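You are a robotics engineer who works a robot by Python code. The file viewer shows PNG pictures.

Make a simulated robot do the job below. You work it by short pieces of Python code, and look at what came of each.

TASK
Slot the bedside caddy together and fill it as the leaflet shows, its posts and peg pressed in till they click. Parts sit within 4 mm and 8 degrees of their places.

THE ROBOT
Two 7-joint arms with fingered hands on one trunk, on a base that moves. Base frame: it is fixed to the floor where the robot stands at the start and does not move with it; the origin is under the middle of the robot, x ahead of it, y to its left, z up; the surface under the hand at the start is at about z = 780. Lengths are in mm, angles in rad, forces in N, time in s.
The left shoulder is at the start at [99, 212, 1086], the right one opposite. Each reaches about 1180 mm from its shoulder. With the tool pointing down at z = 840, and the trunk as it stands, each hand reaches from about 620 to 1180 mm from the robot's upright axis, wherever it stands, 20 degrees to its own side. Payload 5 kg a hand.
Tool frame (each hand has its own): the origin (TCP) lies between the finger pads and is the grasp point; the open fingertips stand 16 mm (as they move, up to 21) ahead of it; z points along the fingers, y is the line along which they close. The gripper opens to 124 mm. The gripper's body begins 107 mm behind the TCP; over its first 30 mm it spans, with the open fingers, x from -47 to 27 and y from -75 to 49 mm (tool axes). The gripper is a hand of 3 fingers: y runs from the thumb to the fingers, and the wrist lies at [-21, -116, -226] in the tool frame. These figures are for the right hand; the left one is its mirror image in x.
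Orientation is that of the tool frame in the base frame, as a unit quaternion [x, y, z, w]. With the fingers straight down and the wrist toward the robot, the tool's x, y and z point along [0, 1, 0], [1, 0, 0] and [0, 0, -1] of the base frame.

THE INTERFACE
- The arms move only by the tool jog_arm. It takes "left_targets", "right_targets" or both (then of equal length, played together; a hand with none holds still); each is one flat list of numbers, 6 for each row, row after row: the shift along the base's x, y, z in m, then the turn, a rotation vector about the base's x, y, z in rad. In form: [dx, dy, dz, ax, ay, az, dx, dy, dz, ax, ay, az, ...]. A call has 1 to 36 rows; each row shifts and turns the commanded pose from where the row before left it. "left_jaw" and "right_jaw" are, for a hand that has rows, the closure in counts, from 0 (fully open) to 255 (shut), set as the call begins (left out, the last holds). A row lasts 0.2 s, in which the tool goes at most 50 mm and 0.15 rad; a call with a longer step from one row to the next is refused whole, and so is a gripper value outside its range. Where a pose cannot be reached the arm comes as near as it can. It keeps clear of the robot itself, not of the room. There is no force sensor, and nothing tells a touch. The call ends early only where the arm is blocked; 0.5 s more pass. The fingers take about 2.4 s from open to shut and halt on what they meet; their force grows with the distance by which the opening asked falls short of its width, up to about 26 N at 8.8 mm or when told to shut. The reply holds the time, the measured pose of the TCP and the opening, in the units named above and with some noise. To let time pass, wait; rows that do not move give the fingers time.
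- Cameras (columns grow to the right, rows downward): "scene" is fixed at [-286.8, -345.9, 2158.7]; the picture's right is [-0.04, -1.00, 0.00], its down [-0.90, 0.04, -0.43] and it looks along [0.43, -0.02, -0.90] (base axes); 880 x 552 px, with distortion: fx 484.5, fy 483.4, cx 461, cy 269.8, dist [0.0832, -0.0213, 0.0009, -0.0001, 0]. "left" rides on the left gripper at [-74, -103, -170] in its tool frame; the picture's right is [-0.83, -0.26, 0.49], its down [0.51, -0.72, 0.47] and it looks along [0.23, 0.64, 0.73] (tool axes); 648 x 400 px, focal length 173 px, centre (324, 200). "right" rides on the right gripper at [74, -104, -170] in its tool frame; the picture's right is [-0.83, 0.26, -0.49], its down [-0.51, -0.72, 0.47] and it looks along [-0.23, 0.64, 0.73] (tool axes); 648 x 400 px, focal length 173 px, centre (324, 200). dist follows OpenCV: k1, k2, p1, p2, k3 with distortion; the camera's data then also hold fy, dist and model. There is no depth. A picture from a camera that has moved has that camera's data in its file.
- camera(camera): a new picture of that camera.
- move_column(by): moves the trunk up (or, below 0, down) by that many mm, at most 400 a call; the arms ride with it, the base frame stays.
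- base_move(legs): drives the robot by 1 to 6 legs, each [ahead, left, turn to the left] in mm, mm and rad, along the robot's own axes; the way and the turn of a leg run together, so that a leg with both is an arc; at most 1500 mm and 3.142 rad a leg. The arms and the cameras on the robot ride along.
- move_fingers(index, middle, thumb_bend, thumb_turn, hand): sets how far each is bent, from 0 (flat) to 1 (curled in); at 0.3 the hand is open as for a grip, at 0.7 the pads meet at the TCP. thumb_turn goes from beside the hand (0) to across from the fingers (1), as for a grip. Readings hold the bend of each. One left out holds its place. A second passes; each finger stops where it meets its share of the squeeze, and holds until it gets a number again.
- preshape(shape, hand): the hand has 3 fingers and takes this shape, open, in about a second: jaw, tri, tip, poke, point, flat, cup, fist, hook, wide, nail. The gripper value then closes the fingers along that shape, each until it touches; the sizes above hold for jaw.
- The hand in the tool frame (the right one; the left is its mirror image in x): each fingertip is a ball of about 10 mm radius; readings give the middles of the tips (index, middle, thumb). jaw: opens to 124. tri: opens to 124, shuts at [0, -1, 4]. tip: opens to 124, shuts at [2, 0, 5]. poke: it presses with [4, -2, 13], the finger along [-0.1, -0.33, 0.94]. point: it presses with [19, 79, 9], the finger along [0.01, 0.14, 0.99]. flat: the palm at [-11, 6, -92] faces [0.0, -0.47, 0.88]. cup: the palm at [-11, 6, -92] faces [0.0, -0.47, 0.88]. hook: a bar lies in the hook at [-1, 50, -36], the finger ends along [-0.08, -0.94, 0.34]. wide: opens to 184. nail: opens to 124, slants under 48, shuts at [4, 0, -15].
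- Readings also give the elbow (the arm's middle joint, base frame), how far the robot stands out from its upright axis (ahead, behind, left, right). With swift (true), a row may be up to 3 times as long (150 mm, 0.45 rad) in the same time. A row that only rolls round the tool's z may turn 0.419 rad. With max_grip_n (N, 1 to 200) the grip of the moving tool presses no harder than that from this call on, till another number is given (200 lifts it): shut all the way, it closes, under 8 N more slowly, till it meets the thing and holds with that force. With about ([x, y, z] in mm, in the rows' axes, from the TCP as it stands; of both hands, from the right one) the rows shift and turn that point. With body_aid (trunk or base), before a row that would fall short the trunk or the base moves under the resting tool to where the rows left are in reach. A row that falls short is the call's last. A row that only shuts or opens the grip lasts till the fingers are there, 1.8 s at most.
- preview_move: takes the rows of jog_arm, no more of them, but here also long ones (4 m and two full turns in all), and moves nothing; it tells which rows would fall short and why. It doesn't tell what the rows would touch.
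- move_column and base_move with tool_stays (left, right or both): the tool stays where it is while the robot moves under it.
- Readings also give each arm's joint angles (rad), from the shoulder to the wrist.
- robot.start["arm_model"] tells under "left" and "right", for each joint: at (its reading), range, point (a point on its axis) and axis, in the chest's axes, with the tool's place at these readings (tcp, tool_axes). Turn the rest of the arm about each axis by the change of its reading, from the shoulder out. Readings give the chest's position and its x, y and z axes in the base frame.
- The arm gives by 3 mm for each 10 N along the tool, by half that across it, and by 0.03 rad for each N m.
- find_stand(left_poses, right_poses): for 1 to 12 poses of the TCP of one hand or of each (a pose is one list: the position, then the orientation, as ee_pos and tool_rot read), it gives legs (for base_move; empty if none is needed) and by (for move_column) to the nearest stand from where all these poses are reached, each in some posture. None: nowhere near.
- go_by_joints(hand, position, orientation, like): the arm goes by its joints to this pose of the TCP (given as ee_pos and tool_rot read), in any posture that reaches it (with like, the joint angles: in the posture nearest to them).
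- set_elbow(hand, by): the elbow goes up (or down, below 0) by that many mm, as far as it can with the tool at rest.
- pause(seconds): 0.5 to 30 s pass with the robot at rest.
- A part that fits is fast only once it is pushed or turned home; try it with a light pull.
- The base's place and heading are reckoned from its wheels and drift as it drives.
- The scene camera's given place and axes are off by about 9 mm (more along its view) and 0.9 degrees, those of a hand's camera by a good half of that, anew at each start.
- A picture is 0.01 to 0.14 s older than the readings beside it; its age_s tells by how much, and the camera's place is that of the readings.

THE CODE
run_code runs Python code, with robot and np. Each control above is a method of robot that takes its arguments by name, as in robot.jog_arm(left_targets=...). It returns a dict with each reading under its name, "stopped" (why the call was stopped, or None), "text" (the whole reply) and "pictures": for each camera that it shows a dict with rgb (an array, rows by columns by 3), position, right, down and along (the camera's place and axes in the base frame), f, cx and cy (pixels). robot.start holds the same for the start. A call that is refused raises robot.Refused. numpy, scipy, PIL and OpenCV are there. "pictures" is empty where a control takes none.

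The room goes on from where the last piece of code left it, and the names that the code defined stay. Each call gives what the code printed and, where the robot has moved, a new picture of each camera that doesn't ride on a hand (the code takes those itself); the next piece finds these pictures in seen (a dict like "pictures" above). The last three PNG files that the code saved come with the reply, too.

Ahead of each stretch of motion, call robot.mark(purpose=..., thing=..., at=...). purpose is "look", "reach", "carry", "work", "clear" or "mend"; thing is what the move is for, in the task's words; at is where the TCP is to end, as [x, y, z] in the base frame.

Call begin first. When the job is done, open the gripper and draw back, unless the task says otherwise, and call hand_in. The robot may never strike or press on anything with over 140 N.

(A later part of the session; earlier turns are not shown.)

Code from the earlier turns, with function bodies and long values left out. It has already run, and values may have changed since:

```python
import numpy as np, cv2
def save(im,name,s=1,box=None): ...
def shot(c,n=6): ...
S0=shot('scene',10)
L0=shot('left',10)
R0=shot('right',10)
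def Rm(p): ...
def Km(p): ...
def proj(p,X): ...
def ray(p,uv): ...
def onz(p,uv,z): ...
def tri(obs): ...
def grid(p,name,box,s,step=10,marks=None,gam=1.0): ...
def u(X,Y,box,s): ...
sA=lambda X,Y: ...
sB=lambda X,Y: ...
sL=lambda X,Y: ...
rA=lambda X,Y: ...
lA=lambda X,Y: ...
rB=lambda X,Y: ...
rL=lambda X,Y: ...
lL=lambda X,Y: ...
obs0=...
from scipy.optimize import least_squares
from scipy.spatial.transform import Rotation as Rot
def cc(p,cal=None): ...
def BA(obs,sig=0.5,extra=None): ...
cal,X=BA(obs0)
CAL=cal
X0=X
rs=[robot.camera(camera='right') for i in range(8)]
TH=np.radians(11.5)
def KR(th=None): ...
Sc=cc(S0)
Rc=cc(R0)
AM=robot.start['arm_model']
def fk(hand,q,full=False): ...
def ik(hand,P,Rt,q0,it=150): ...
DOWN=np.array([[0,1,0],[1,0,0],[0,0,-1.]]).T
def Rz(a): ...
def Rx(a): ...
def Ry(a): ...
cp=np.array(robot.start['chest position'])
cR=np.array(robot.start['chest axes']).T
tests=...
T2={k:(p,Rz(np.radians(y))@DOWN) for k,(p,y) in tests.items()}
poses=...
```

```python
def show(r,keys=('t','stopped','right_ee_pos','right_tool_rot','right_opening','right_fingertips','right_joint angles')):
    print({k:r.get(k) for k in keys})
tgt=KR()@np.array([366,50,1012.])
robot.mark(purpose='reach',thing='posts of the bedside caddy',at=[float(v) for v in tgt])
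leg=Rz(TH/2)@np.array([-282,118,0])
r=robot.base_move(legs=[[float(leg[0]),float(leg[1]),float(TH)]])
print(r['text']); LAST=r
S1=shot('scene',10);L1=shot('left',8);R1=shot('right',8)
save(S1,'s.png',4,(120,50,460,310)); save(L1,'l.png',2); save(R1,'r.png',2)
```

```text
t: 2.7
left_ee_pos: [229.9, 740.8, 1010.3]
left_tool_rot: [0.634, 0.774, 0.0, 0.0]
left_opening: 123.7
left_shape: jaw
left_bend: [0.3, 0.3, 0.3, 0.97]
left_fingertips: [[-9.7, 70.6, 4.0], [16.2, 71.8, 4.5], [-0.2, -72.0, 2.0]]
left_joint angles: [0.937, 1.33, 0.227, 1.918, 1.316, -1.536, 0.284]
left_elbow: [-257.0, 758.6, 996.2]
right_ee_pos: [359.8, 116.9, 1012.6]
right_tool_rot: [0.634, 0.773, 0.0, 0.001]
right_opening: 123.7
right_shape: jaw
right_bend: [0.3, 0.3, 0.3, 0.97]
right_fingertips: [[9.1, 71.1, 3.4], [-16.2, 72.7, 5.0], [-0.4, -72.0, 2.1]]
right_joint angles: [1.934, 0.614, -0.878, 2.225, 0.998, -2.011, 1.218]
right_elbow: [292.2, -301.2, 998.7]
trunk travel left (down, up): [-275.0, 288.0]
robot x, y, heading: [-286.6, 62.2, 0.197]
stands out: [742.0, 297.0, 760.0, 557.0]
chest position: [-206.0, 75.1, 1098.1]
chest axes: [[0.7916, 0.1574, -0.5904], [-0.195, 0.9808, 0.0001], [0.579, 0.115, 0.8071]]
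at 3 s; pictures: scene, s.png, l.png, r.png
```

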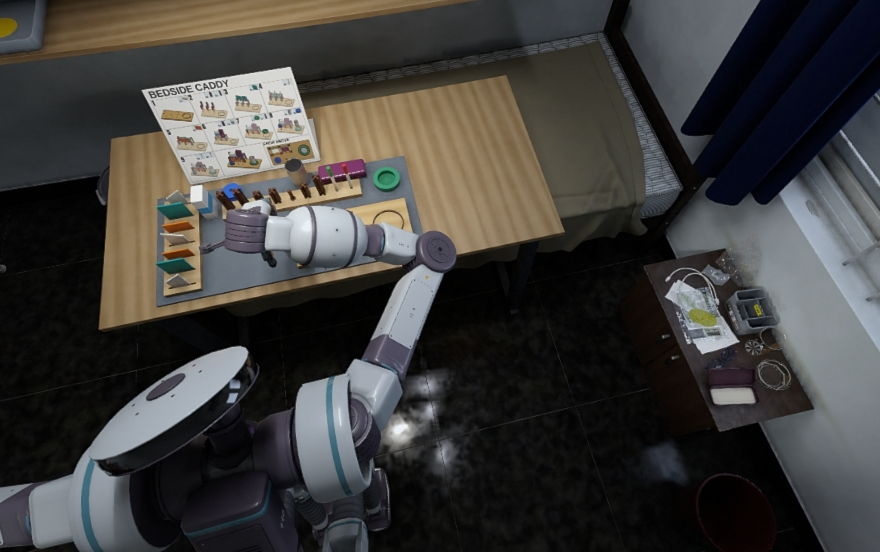

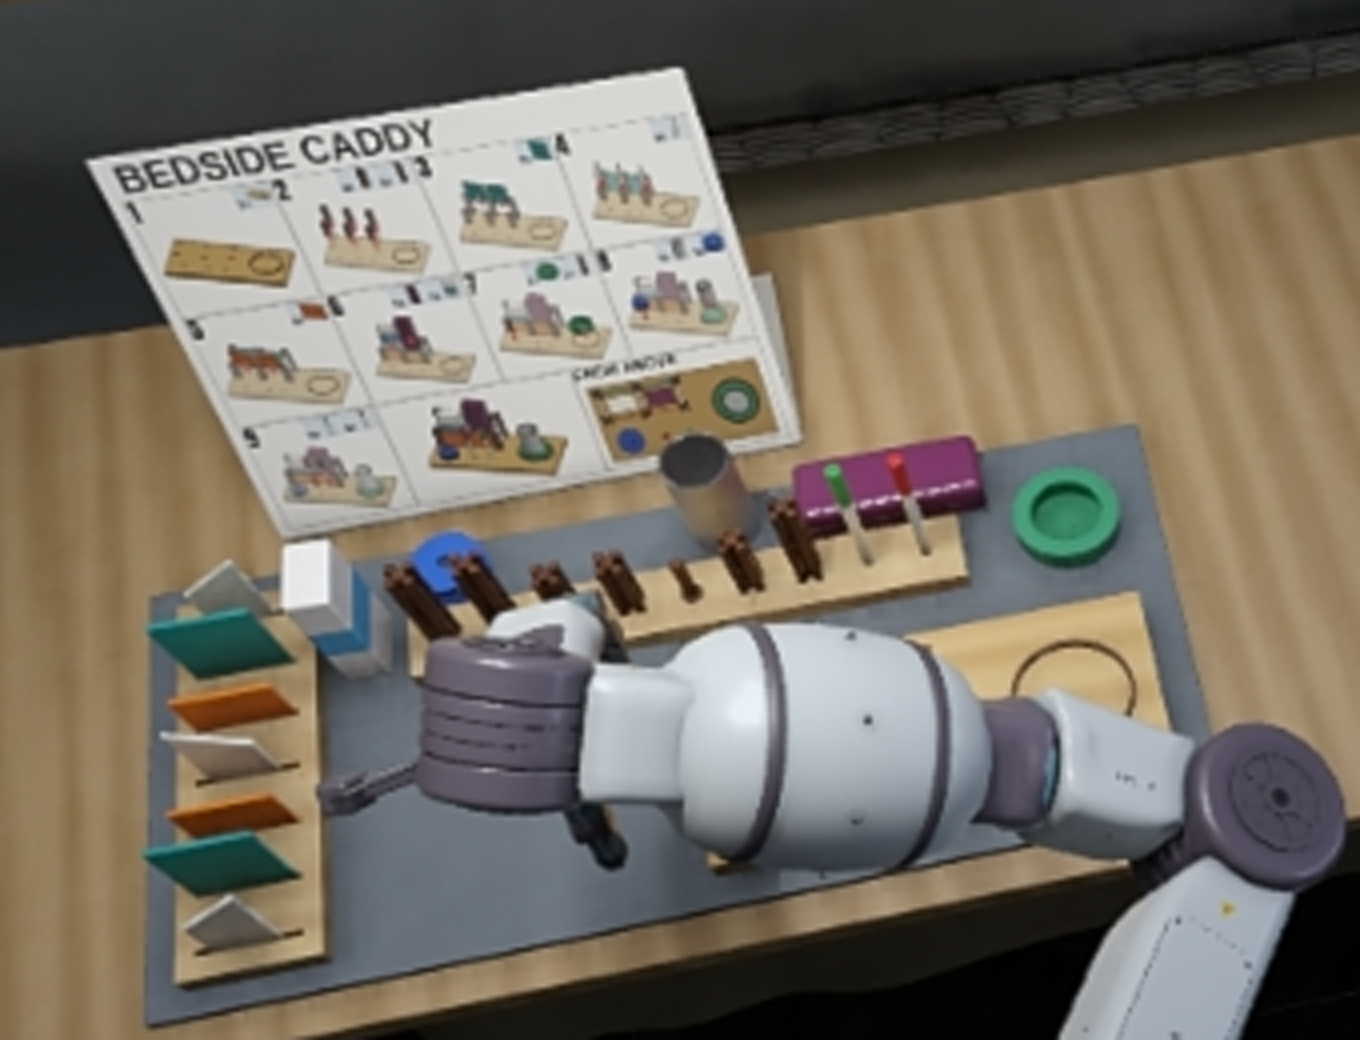

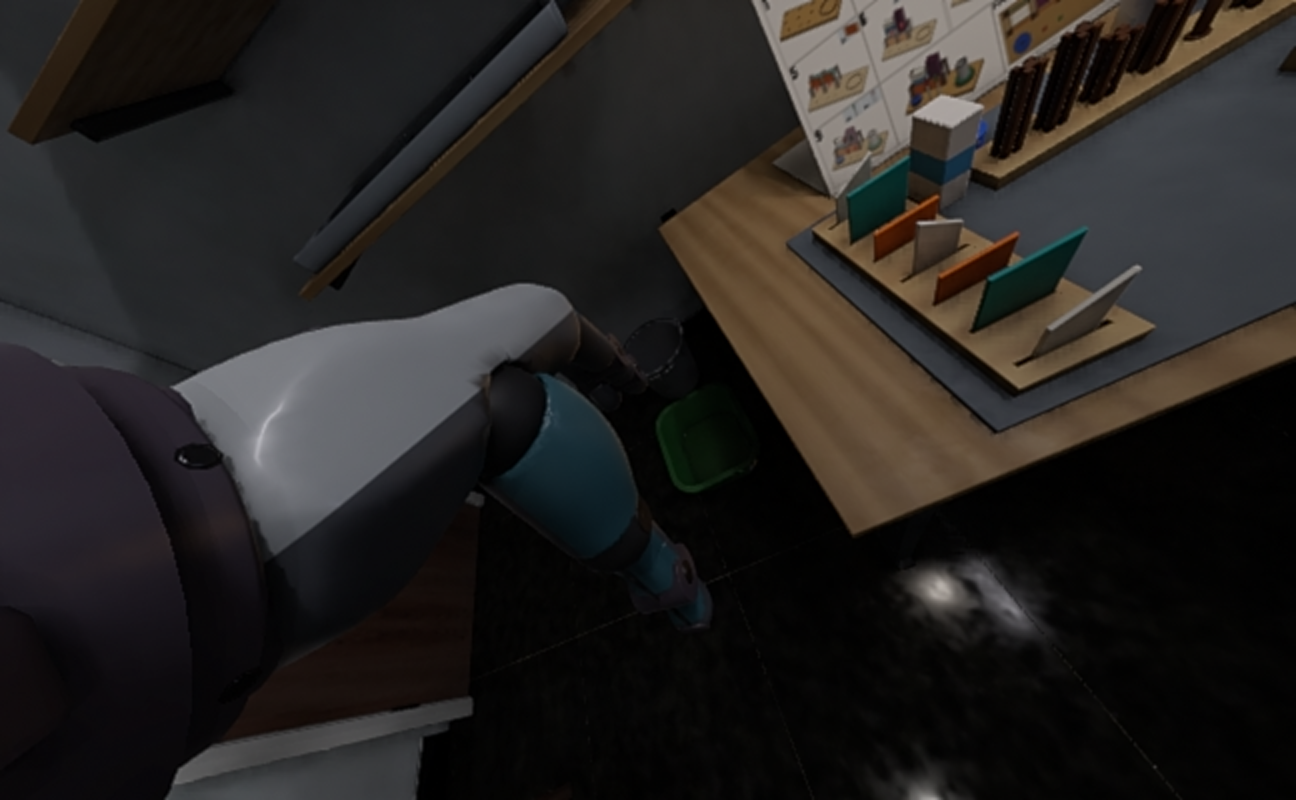

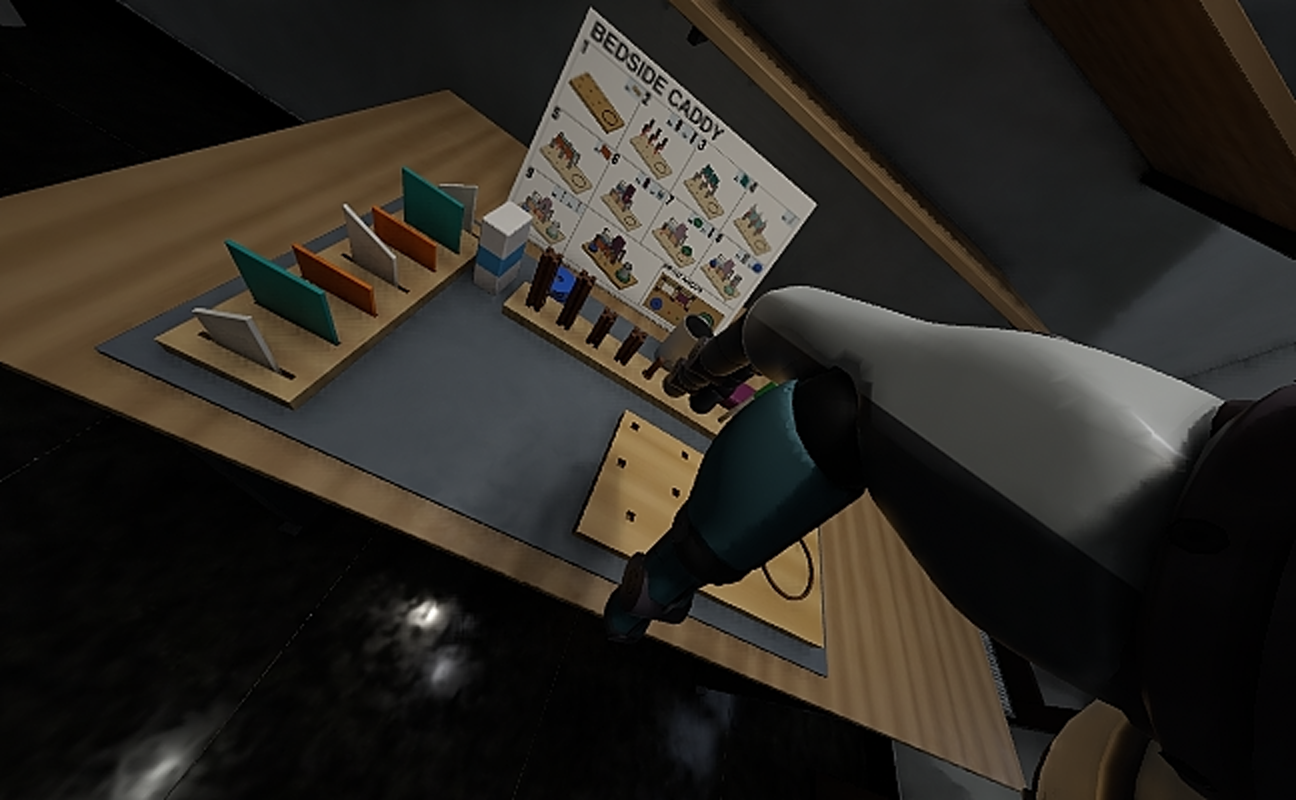

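```python
K=KR()
def pose_of(r,h='right'): return K.T@np.array(r[h+'_ee_pos']), K.T@Rot.from_quat(r[h+'_tool_rot']).as_matrix()
CMD={h:pose_of(LAST,h) for h in('left','right')}
def rerr(R,Rref=DOWN): return np.degrees(Rot.from_matrix(R@Rref.T).as_rotvec())
def path(P0,R0_,wps,vmax=42.,wmax=.13,acc=16.,blend=25.,vend=None):
    # waypoints (pos,rot) in the kit frame -> dense smooth samples, then rows with a soft start and stop
    Ps=[P0]+[np.array(w[0],float) for w in wps]; Rs=[R0_]+[w[1] for w in wps]
    k=vmax/wmax; L=[max(np.linalg.norm(Ps[i+1]-Ps[i]),k*Rot.from_matrix(Rs[i+1]@Rs[i].T).magnitude(),1e-6) for i in range(len(wps))]
    s=np.r_[0,np.cumsum(L)]
    def lin(t):
        i=min(max(np.searchsorted(s,t,'right')-1,0),len(L)-1); f=(t-s[i])/L[i]
        return Ps[i]+(Ps[i+1]-Ps[i])*f, Rot.from_rotvec(f*Rot.from_matrix(Rs[i+1]@Rs[i].T).as_rotvec())*Rot.from_matrix(Rs[i])
    def at(t):
        for i in range(1,len(L)):
            b=min(blend,L[i-1]/2,L[i]/2)
            if abs(t-s[i])<b:
                f=(t-s[i]+b)/(2*b); A,RA=lin(s[i]-b);B,RB=lin(s[i]);C,RC=lin(s[i]+b)
                sl=lambda r1,r2:Rot.from_rotvec(f*(r2*r1.inv()).as_rotvec())*r1
                return (1-f)**2*A+2*f*(1-f)*B+f*f*C, sl(sl(RA,RB),sl(RB,RC))
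        return lin(t)
    n=1
    while True:
        v=np.array([min(vmax,acc*(i+.7),(vend or acc)*(n-i-.3)) for i in range(n)])
        if v.sum()>=s[-1]: break
        n+=1
    ts=np.cumsum(v)/v.sum()*s[-1]
    out=[at(t) for t in ts]; rows=[];p,R=P0,Rot.from_matrix(R0_)
    for q,Rq in out:
        rows+=list(K@(q-p)/1000)+list(K@(Rq*R.inv()).as_rotvec()); p,R=q,Rq
    return [float(x) for x in rows]
LOG=[]
def rep(r,h='right'):
    p,R=pose_of(r,h)
    print(f"t={r['t']} stop={r['stopped']} pos",p,'dev',p-CMD[h][0],'rot dev',rerr(R,CMD[h][1]).round(2).tolist(),'open',r[h+'_opening'],'tips',r[h+'_fingertips'])
def go(wps,h='right',jaw=None,grip=None,pad=0,pre=0,quiet=False,**kw):
    global LAST
    wps=[(w[0],w[1]) if isinstance(w,tuple) else (w,None) for w in wps]
    R=CMD[h][1]; W=[]
    for p,Rw in wps:
        R=R if Rw is None else Rw; W.append((np.array(p,float),R))
    rows=[0.]*6*pre+path(*CMD[h],W,**kw)+[0.]*6*pad
    a={h+'_targets':rows}
    if jaw is not None: a[h+'_jaw']=int(jaw)
    if grip is not None: a['max_grip_n']=grip
    r=robot.jog_arm(**a); CMD[h]=W[-1]; LAST=r; LOG.append((h,CMD[h],{k:v for k,v in r.items() if k!='pictures'}))
    if not quiet or r['stopped']: rep(r,h)
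    return r
def jaw(v,h='right',grip=None,n=1):
    global LAST
    a={h+'_targets':[0.]*6*n,h+'_jaw':int(v)}
    if grip is not None: a['max_grip_n']=grip
    r=robot.jog_arm(**a); LAST=r; LOG.append((h,CMD[h],{k:v for k,v in r.items() if k!='pictures'})); rep(r,h); return r
def mark(purpose,thing,p): robot.mark(purpose=purpose,thing=thing,at=[round(float(v),1) for v in K@np.array(p,float)])
V={}
def look(name,c='right',n=8):
    p=shot(c,n); p['reading']={k:v for k,v in LAST.items() if k not in('pictures','text')}; V[name]=p; return p
mark('reach','short post',[630,108.6,864])
r=robot.preshape(shape='tip',hand='right'); rep(r); print(r['right_bend'])
r=go([([520,80,965],DOWN)],jaw=160); print(r['text']); print(r['pictures'].keys())
look('a1'); save(V['a1'],'r.png',2)
```

```text
t=3.6 stop=None pos [ 375.4   43.  1012.9] dev [-0.5  0.2  0.3] rot dev [0.0, 0.0, 0.0] open 119.0 tips [[1.0, 66.7, 4.3], [-13.0, -3.9, -54.3], [-0.4, -72.0, 2.1]]
[0.32, 0.92, 0.3, 0.97]
t=5.3 stop=None pos [518.1  80.5 964.6] dev [-1.9  0.5 -0.4] rot dev [-0.14, 0.18, -0.3] open 48.5 tips [[0.8, 30.6, 5.0], [-13.4, -4.8, -57.3], [-0.2, -36.1, 3.4]]
t: 5.3
left_ee_pos: [230.7, 741.2, 1010.7]
left_tool_rot: [0.634, 0.774, 0.0, 0.0]
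left_opening: 123.7
left_shape: jaw
left_bend: [0.3, 0.3, 0.3, 0.97]
left_fingertips: [[-9.7, 70.6, 4.0], [16.2, 71.8, 4.5], [-0.2, -72.0, 2.0]]
left_joint angles: [0.937, 1.33, 0.227, 1.918, 1.316, -1.536, 0.284]
left_elbow: [-257.0, 758.6, 996.2]
right_ee_pos: [491.6, 182.2, 964.6]
right_tool_rot: [0.635, 0.773, -0.002, 0.0]
right_opening: 48.5
right_shape: tip
right_bend: [0.55, 0.93, 0.53, 1.0]
right_fingertips: [[0.8, 30.6, 5.0], [-13.4, -4.8, -57.3], [-0.2, -36.1, 3.4]]
right_joint angles: [2.047, 0.562, -1.148, 1.871, 0.925, -1.691, 1.122]
right_elbow: [304.9, -267.7, 1036.1]
right joints allow a turn about the tool's z of: [2.269, -3.84]
trunk travel left (down, up): [-275.0, 288.0]
robot x, y, heading: [-286.7, 62.2, 0.197]
stands out: [851.0, 297.0, 760.0, 526.0]
chest position: [-206.4, 75.2, 1098.5]
chest axes: [[0.7919, 0.1574, -0.59], [-0.195, 0.9808, 0.0], [0.5786, 0.115, 0.8074]]
dict_keys([])
at 5 s; pictures: scene, r.png
```

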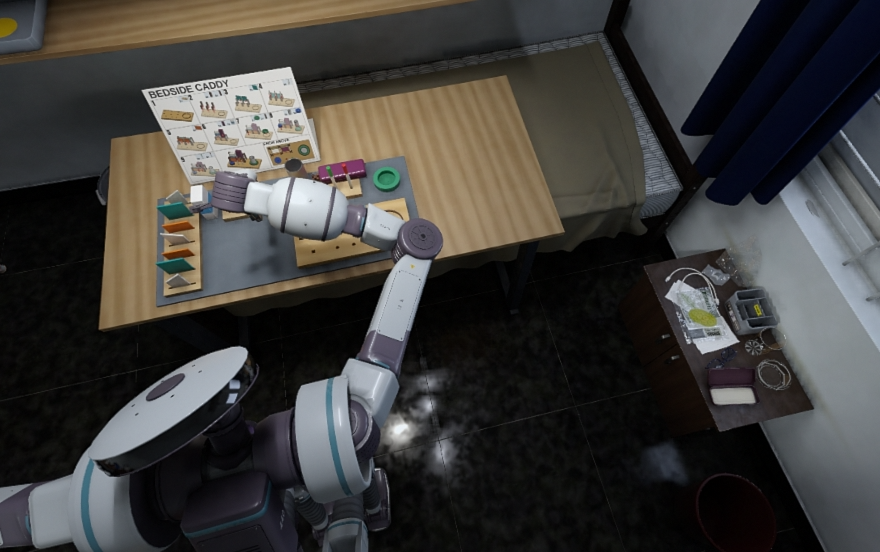

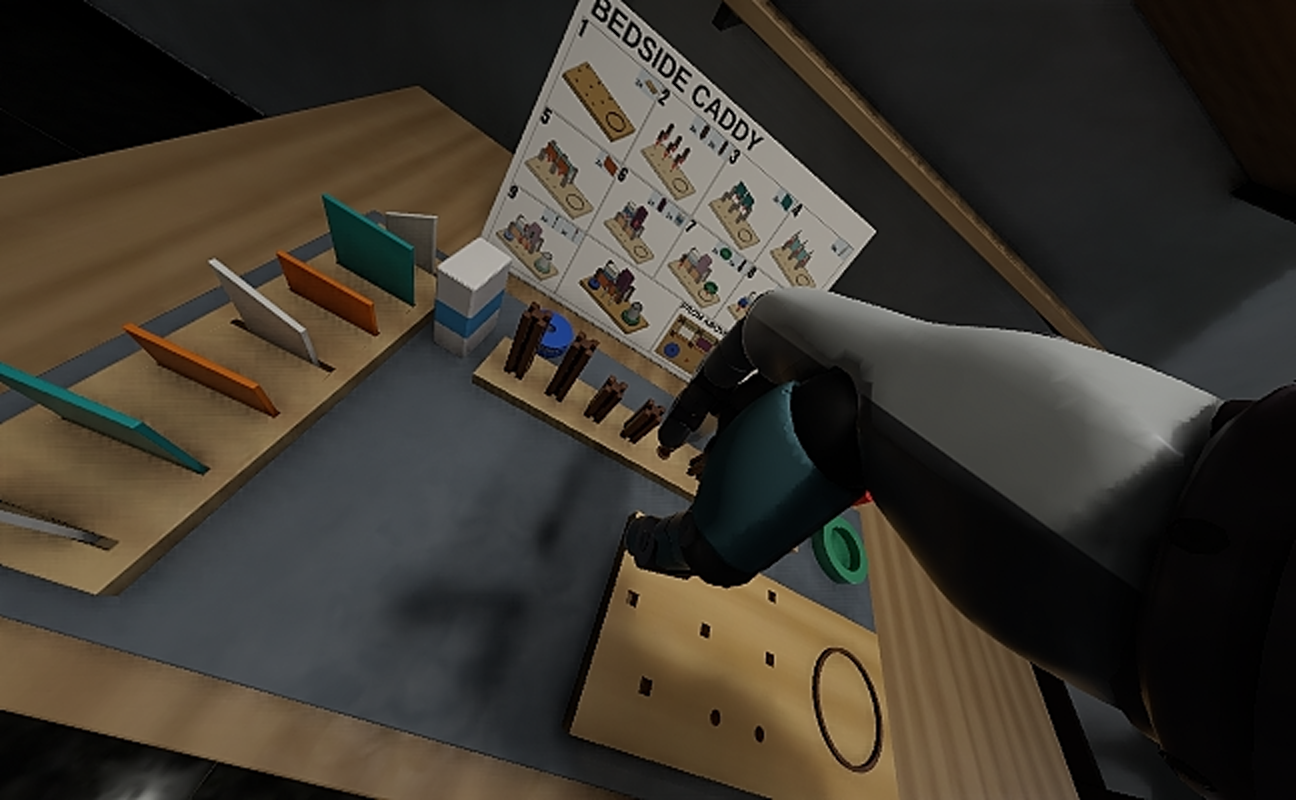

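```python
V.update(R0=R0,L0=L0,S0=S0,R1=R1,L1=L1,S1=S1)
def kcam(p,cal=None):
    q=cc(p,cal)
    for k in('position','right','down','along'): q[k]=K.T@q[k]
    return q
Sk=kcam(S1)
for n,uv,z in [('prNL',u(178,983,(120,50),4),811),('prNR',u(325,956,(120,50),4),811),('matNL',u(146,1025,(120,50),4),791),('matFR',u(1137,424,(120,50),4),791)]: print(n,onz(Sk,uv,z))
Lk=kcam(L0)
for n,uv,z in [('prFL',lA(150,472),811),('prFR',lA(368,315),811)]: print(n,onz(Lk,uv,z))
Rk=kcam(R0)
for n,uv,z in [('rackfar',rA(560,335),811),('rackfar2',rB(1170,688),811)]: print(n,onz(Rk,uv,z))
def rect(a0,a1,b0,b1,z): return np.array([[a0,b0,z],[a1,b0,z],[a1,b1,z],[a0,b1,z],[a0,b0,z]],float)
def simple():
    L=[rect(379,550,-332,27,817),rect(601,659,-200,235,811.5),rect(370,712,304,404,811)]
    for a in(533,475):
        for b in(7,-74.4,-155.4): L.append(rect(a-5.5,a+5.5,b-5.5,b+5.5,817))
    for b,z in[(204,901),(156.5,901),(108.6,873),(62,873),(-31,873),(-77,901)]: L.append(rect(619,642,b-11.5,b+11.5,z))
    return L
q=kcam(V['a1']); grid(V['a1'],'r.png',(100,110,460,400),4,20,[proj(q,l) for l in simple()],gam=.7)
q=kcam(V['R1']); grid(V['R1'],'r2.png',(60,70,430,340),4,20,[proj(q,l) for l in simple()],gam=.7)
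```

```text
prNL [377.6 403.3 811. ]
prNR [374.8 304.3 811. ]
matNL [359.9 434.6 791. ]
matFR [ 734.5 -365.9  791. ]
prFL [708.1 403.5 811. ]
prFR [707.4 302.9 811. ]
rackfar [655.2  48.8 811. ]
rackfar2 [ 660.7 -182.8  811. ]
at 5 s; pictures: r.png, r2.png
```

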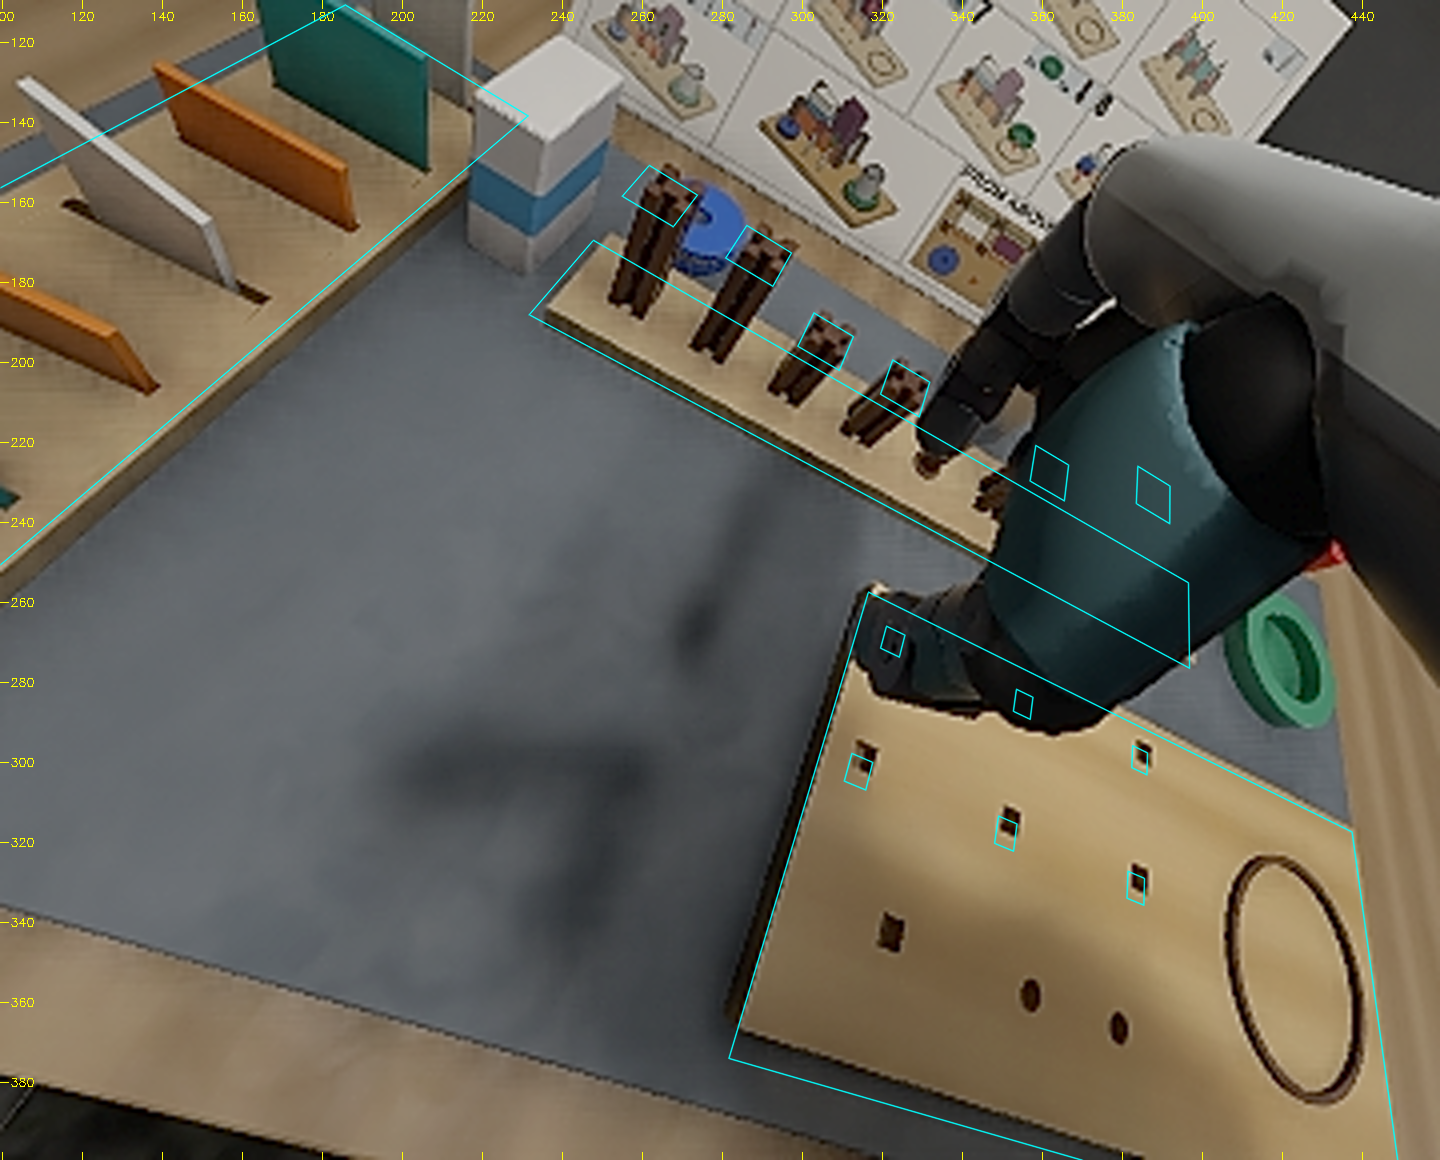

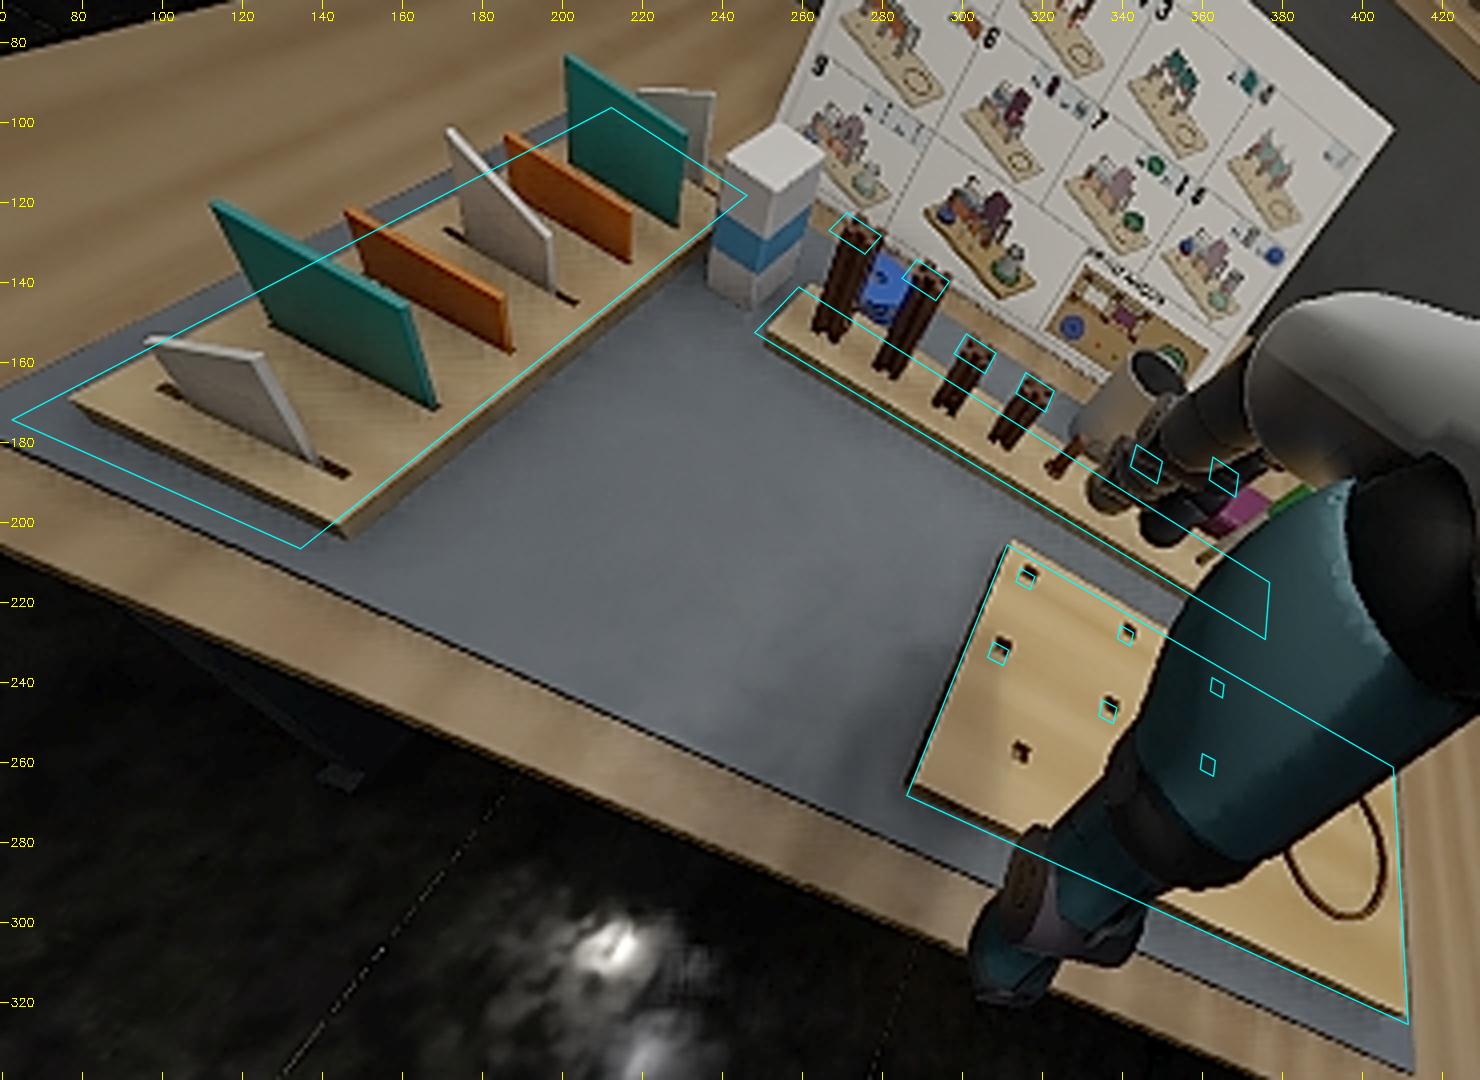

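```python
r=go([([633,106,925],DOWN)],pad=1)
look('a2'); save(V['a2'],'r0.png',2)
q=kcam(V['a2']); grid(V['a2'],'r.png',(170,150,450,400),5,20,gam=.7)
```

```text
t=6.9 stop=None pos [633.1 105.5 924.4] dev [ 0.1 -0.5 -0.6] rot dev [-0.07, 0.09, -0.3] open 46.1 tips [[1.0, 32.1, 4.8], [-12.6, -4.0, -57.2], [-0.7, -34.6, 3.7]]
at 7 s; pictures: scene, r0.png, r.png
```

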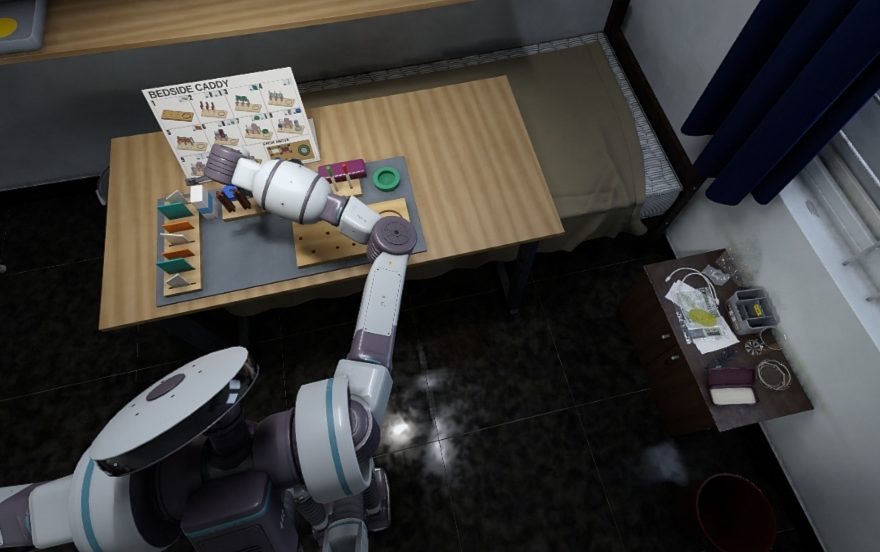

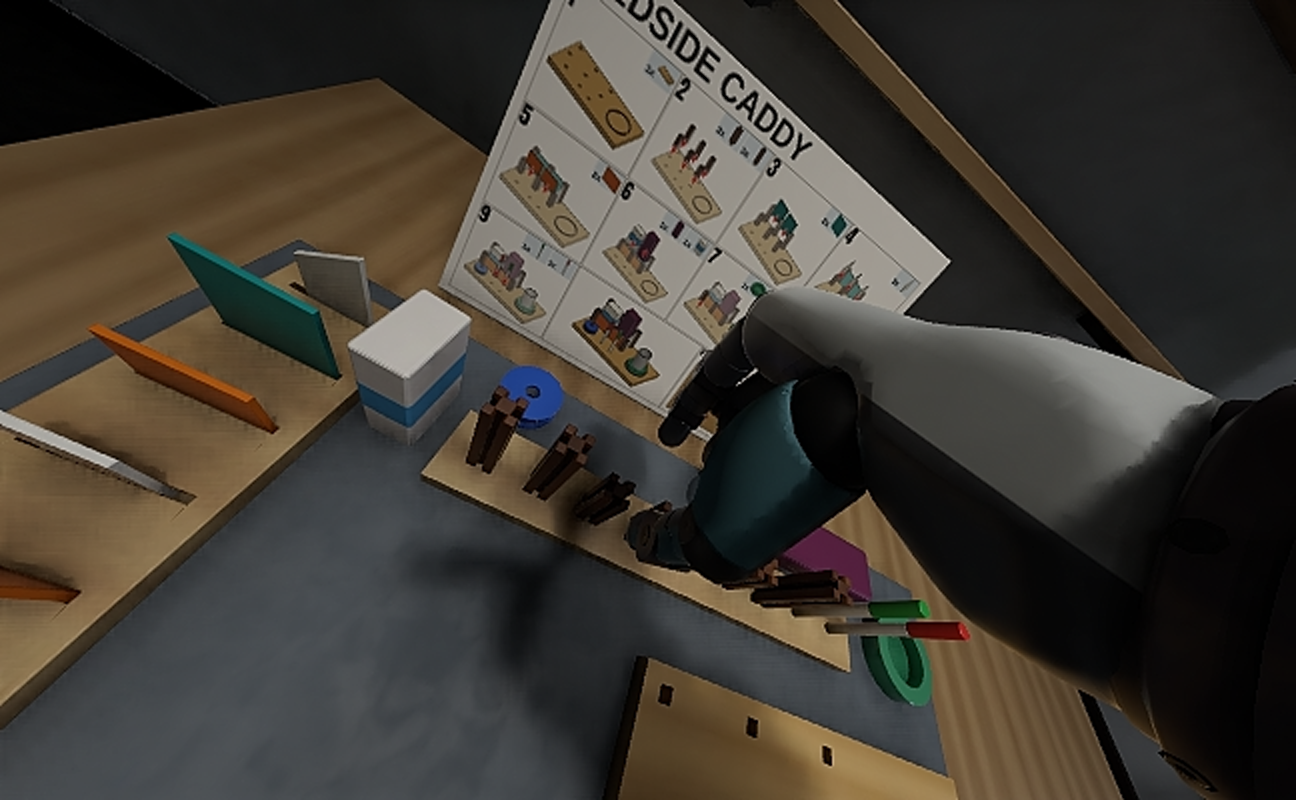

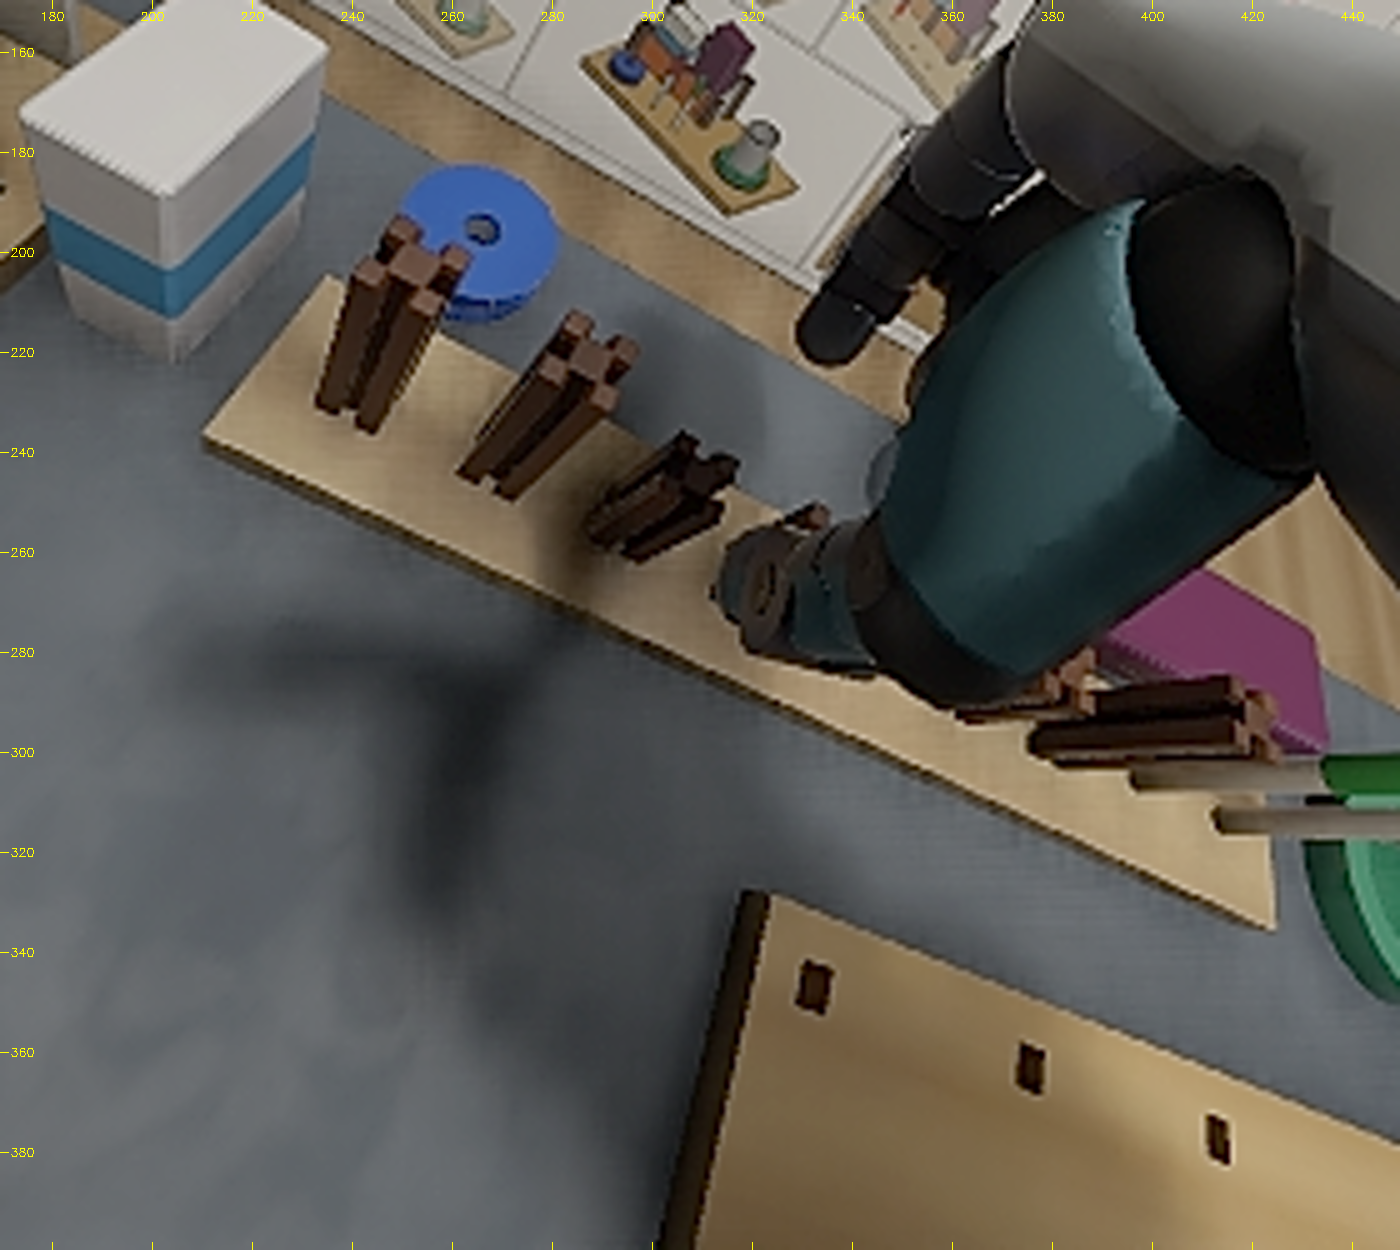

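```python
a1=lambda X,Y:u(X,Y,(100,110),4); a2=lambda X,Y:u(X,Y,(170,150),5); r1=lambda X,Y:u(X,Y,(60,70),4); h2=lambda X,Y:u(X,Y,(0,0),2); s4=lambda X,Y:u(X,Y,(120,50),4)
nm={id(S0):'S0',id(R0):'R0',id(L0):'L0'}
OBS={k:[(nm[id(p)],uv) for p,uv in o] for k,o in obs0.items()}
def add(v,f,**kw):
    for k,xy in kw.items(): OBS.setdefault(k,[]).append((v,f(*xy)))
add('R0',rA,hBL=(452,688),hBM=(740,718),hFL=(288,925),hFM=(641,930),bFL=(415,620))
add('S0',sB,penG=(590,833),penR=(459,858),pegH=(266,890),bNR=(1079,820))
add('S0',s4,prNL=(178,983),prNR=(325,956),matNL=(146,1025))
add('a1',a1,hFL=(866,757),hFM=(1010,821),hFR=(1139,879),hBR=(1143,754),pegH=(891,933),penR=(1031,995),penG=(1119,1028),bNL=(741,1028),bFarR=(1353,830),rackNL=(546,311),p1=(667,186),p2=(770,245),p3=(829,334),p4=(907,380),boxNR=(541,140),boxNL=(476,92),boxFL=(562,35),boxFR=(625,77),fa_blue=(943,260))
add('a1',h2,leafTR=(877,232),tabFL=(419,86),prNR=(101,594))
add('a2',a2,hBL=(814,987),hBM=(1030,1068),hBR=(1218,1139),bFL=(771,893),rackNL=(203,433),rackNR=(1276,928),p1=(412,265),p2=(588,362),reel=(483,229),boxNR=(168,194),boxNL=(19,113),boxFR=(329,48))
add('a2',h2,leafTR=(950,262),leafBL=(438,285),tabFL=(379,79),matFL=(298,239))
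add('R1',r1,hBL=(1029,574),hBM=(1129,632),hFL=(1003,647),hFM=(1110,707),pegH=(1021,751),bFL=(1013,540),bNL=(912,781),bNR=(1409,1018),rackNL=(765,331),prNL=(69,397),prNR=(343,524),leafTR=(1394,130),boxNR=(774,192),boxNL=(726,159),boxFL=(780,124),boxFR=(825,157),fa_blue=(1071,327))
add('R1',h2,leafTL=(590,7),tabFL=(448,90),matNL=(96,349))
add('L1',h2,prNL=(1018,390),prNR=(1155,326),matNL=(996,431),matFL=(787,244),tabFL=(660,229),fa_blue=(1022,43))
PRE={'S0','S1','R0','L0'}
PAR={'cal_scene':CAL['scene'].copy(),'cal_left':CAL['left'].copy(),'cal_right':CAL['right'].copy(),'drift':np.zeros(3)}
def cam(v,par=None):
    par=par or PAR; p=V[v]; q=kcam(p,{p['cam']:par['cal_'+p['cam']]})
    M=np.array([q['right'],q['down'],q['along']]); c=q['position']
    if v in PRE:
        d=par['drift']; R=Rz(d[2]); o=np.array([550,0,0.]); c=R@(c-o)+o+[d[0],d[1],0]; M=M@R.T
    if 'n_'+v in par:
        n=par['n_'+v]; R=Rot.from_rotvec(n[:3]).as_matrix(); M=M@R.T; c=c+n[3:]
    q['position']=c; q['right'],q['down'],q['along']=M; return q
def solve(fun,par,keys,scale=None,**kw):
    sz=[np.size(par[k]) for k in keys]; ix=np.r_[0,np.cumsum(sz)]
    def un(x):
        d=dict(par)
        for i,k in enumerate(keys): d[k]=x[ix[i]:ix[i+1]].copy()
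        return d
    x0=np.concatenate([np.ravel(par[k]) for k in keys]).astype(float)
    s=least_squares(lambda x:fun(un(x)),x0,x_scale='jac',**kw)
    try: sd=np.sqrt(np.diag(np.linalg.inv(s.jac.T@s.jac)))
    except Exception: sd=np.zeros(len(x0))
    return un(s.x),{k:sd[ix[i]:ix[i+1]] for i,k in enumerate(keys)},s
def priors(par):
    r=[par['cal_scene']/np.array([.012]*3+[7,7,12]),par['cal_left']/np.array([.006]*3+[3.5]*3),par['cal_right']/np.array([.006]*3+[3.5]*3),par['drift']/np.array([8,8,.01])]
    r+=[v/np.array([.001]*3+[.3]*3) for k,v in par.items() if k.startswith('n_')]
    return np.concatenate(r)
names=list(OBS); PAR['X']=np.array([tri([(cam(v),uv) for v,uv in OBS[k]])[0] for k in names]).ravel()
byv={}
for i,k in enumerate(names):
    for v,uv in OBS[k]: byv.setdefault(v,[]).append((i,uv))
def fpts(par):
    X=par['X'].reshape(-1,3)
    return np.concatenate([((proj(cam(v,par),X[[i for i,_ in o]])-np.array([uv for _,uv in o]))/.4).ravel() for v,o in byv.items()]+[priors(par)])
PAR,SD,s=solve(fpts,PAR,['cal_scene','cal_left','cal_right','drift','X'],loss='soft_l1')
def pcal(par,sd):
    for k in par:
        if k.startswith(('cal_','n_')): print(k,np.degrees(par[k][:3]).round(2).tolist(),par[k][3:].round(2).tolist(),'sd',(np.degrees(sd[k][:3]).round(2).tolist(),sd[k][3:].round(1).tolist()) if k in sd else '')
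    print('drift',par['drift'][:2],np.degrees(par['drift'][2]))
pcal(PAR,SD); print(np.sqrt(np.mean(s.fun**2)))
XP=dict(zip(names,PAR['X'].reshape(-1,3)))
for k in names: print(k,XP[k],max(np.abs(proj(cam(v),XP[k])-uv).max() for v,uv in OBS[k]).round(1),len(OBS[k]))
```

```text
cal_scene [0.25, -0.67, 0.22] [-1.69, 1.81, 9.29] sd ([0.16, 0.18, 0.13], [4.9, 4.7, 5.1])
cal_left [0.36, 0.17, 0.61] [1.87, -0.61, -2.37] sd ([0.12, 0.19, 0.14], [3.1, 2.7, 2.9])
cal_right [0.62, -0.18, -0.25] [-1.53, -2.39, 0.94] sd ([0.1, 0.08, 0.11], [2.7, 3.0, 2.8])
drift [ 3.8 -2.5] -0.3753603275858665
0.7715195219674404
hBR [ 534.1 -156.7  820.4] 0.4 4
hFR [ 476.6 -156.2  820.7] 0.2 3
bFarR [ 548.7 -332.3  820.4] 0.1 3
rackNR [ 601.1 -202.   815.2] 0.3 3
gtop [ 630.3 -125.9  936.7] 0.1 2
cuptop [700.7 -17.8 892. ] 0.0 2
leafBR [783.9 -88.5 792.3] 0.3 3
leafTR [ 930.   -86.2 1052.2] 0.5 5
leafTL [ 926.5  331.6 1050.4] 0.3 3
leafBL [778.6 328.7 791.1] 0.6 3
fa_blue [794.7  44.7 816.3] 0.3 6
fa_cup [804.3 -46.2 831.4] 0.2 3
fa_red [794.5  16.7 814.3] 0.1 3
reel [708.7 196.9 814.5] 0.8 4
rackNL [607.2 230.8 810.7] 0.4 5
matFL [742.1 427.4 792.9] 0.6 4
p1 [635.5 201.3 902. ] 1.7 4
p2 [635.5 153.9 901.4] 1.5 4
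p3 [634.8 107.7 871.6] 0.7 3
p4 [635.4  61.3 871.8] 0.5 3
peg [633.4  13.7 857.2] 0.0 2
p5 [632.4 -33.  874. ] 0.2 2
p6 [633.2 -78.8 900.4] 0.3 2
teal1L [642.8 383.7 882. ] 0.0 2
teal1R [642.  314.7 884.7] 0.1 2
or1L [595.6 384.8 852.8] 0.1 2
or1R [595.  315.5 854.4] 0.3 2
w1L [689.9 372.4 853.7] 0.1 2
w1R [690.1 325.7 883.1] 0.0 2
w2R [547.5 327.3 853.5] 0.1 2
boxFL [683.4 280.8 898.7] 0.8 4
boxFR [682.1 249.  897.6] 1.1 5
boxNR [625.1 251.6 897.9] 1.6 5
boxNL [626.1 282.8 897.9] 1.4 5
hBL [536.    5.5 818.4] 0.1 3
hBM [535.  -76.1 818.9] 0.3 3
hFL [478.9   5.9 819.8] 0.4 3
hFM [477.7 -75.5 819.1] 0.5 3
bFL [553.3  25.2 818.1] 0.4 3
penG [ 419.6 -146.8  820.5] 0.1 2
penR [420.3 -96.8 820.8] 0.0 2
pegH [424.2 -24.6 820.2] 0.2 3
bNR [ 379.2 -330.1  822.2] 0.1 2
prNL [385.2 402.3 810.2] 0.5 3
prNR [384.6 302.3 810.9] 0.8 4
matNL [366.5 431.3 791.2] 0.3 3
bNL [385.2  26.4 818.4] 0.4 2
tabFL [1033.3  572.7  783.9] 0.5 4
at 7 s; pictures: none, as the robot has not moved
```

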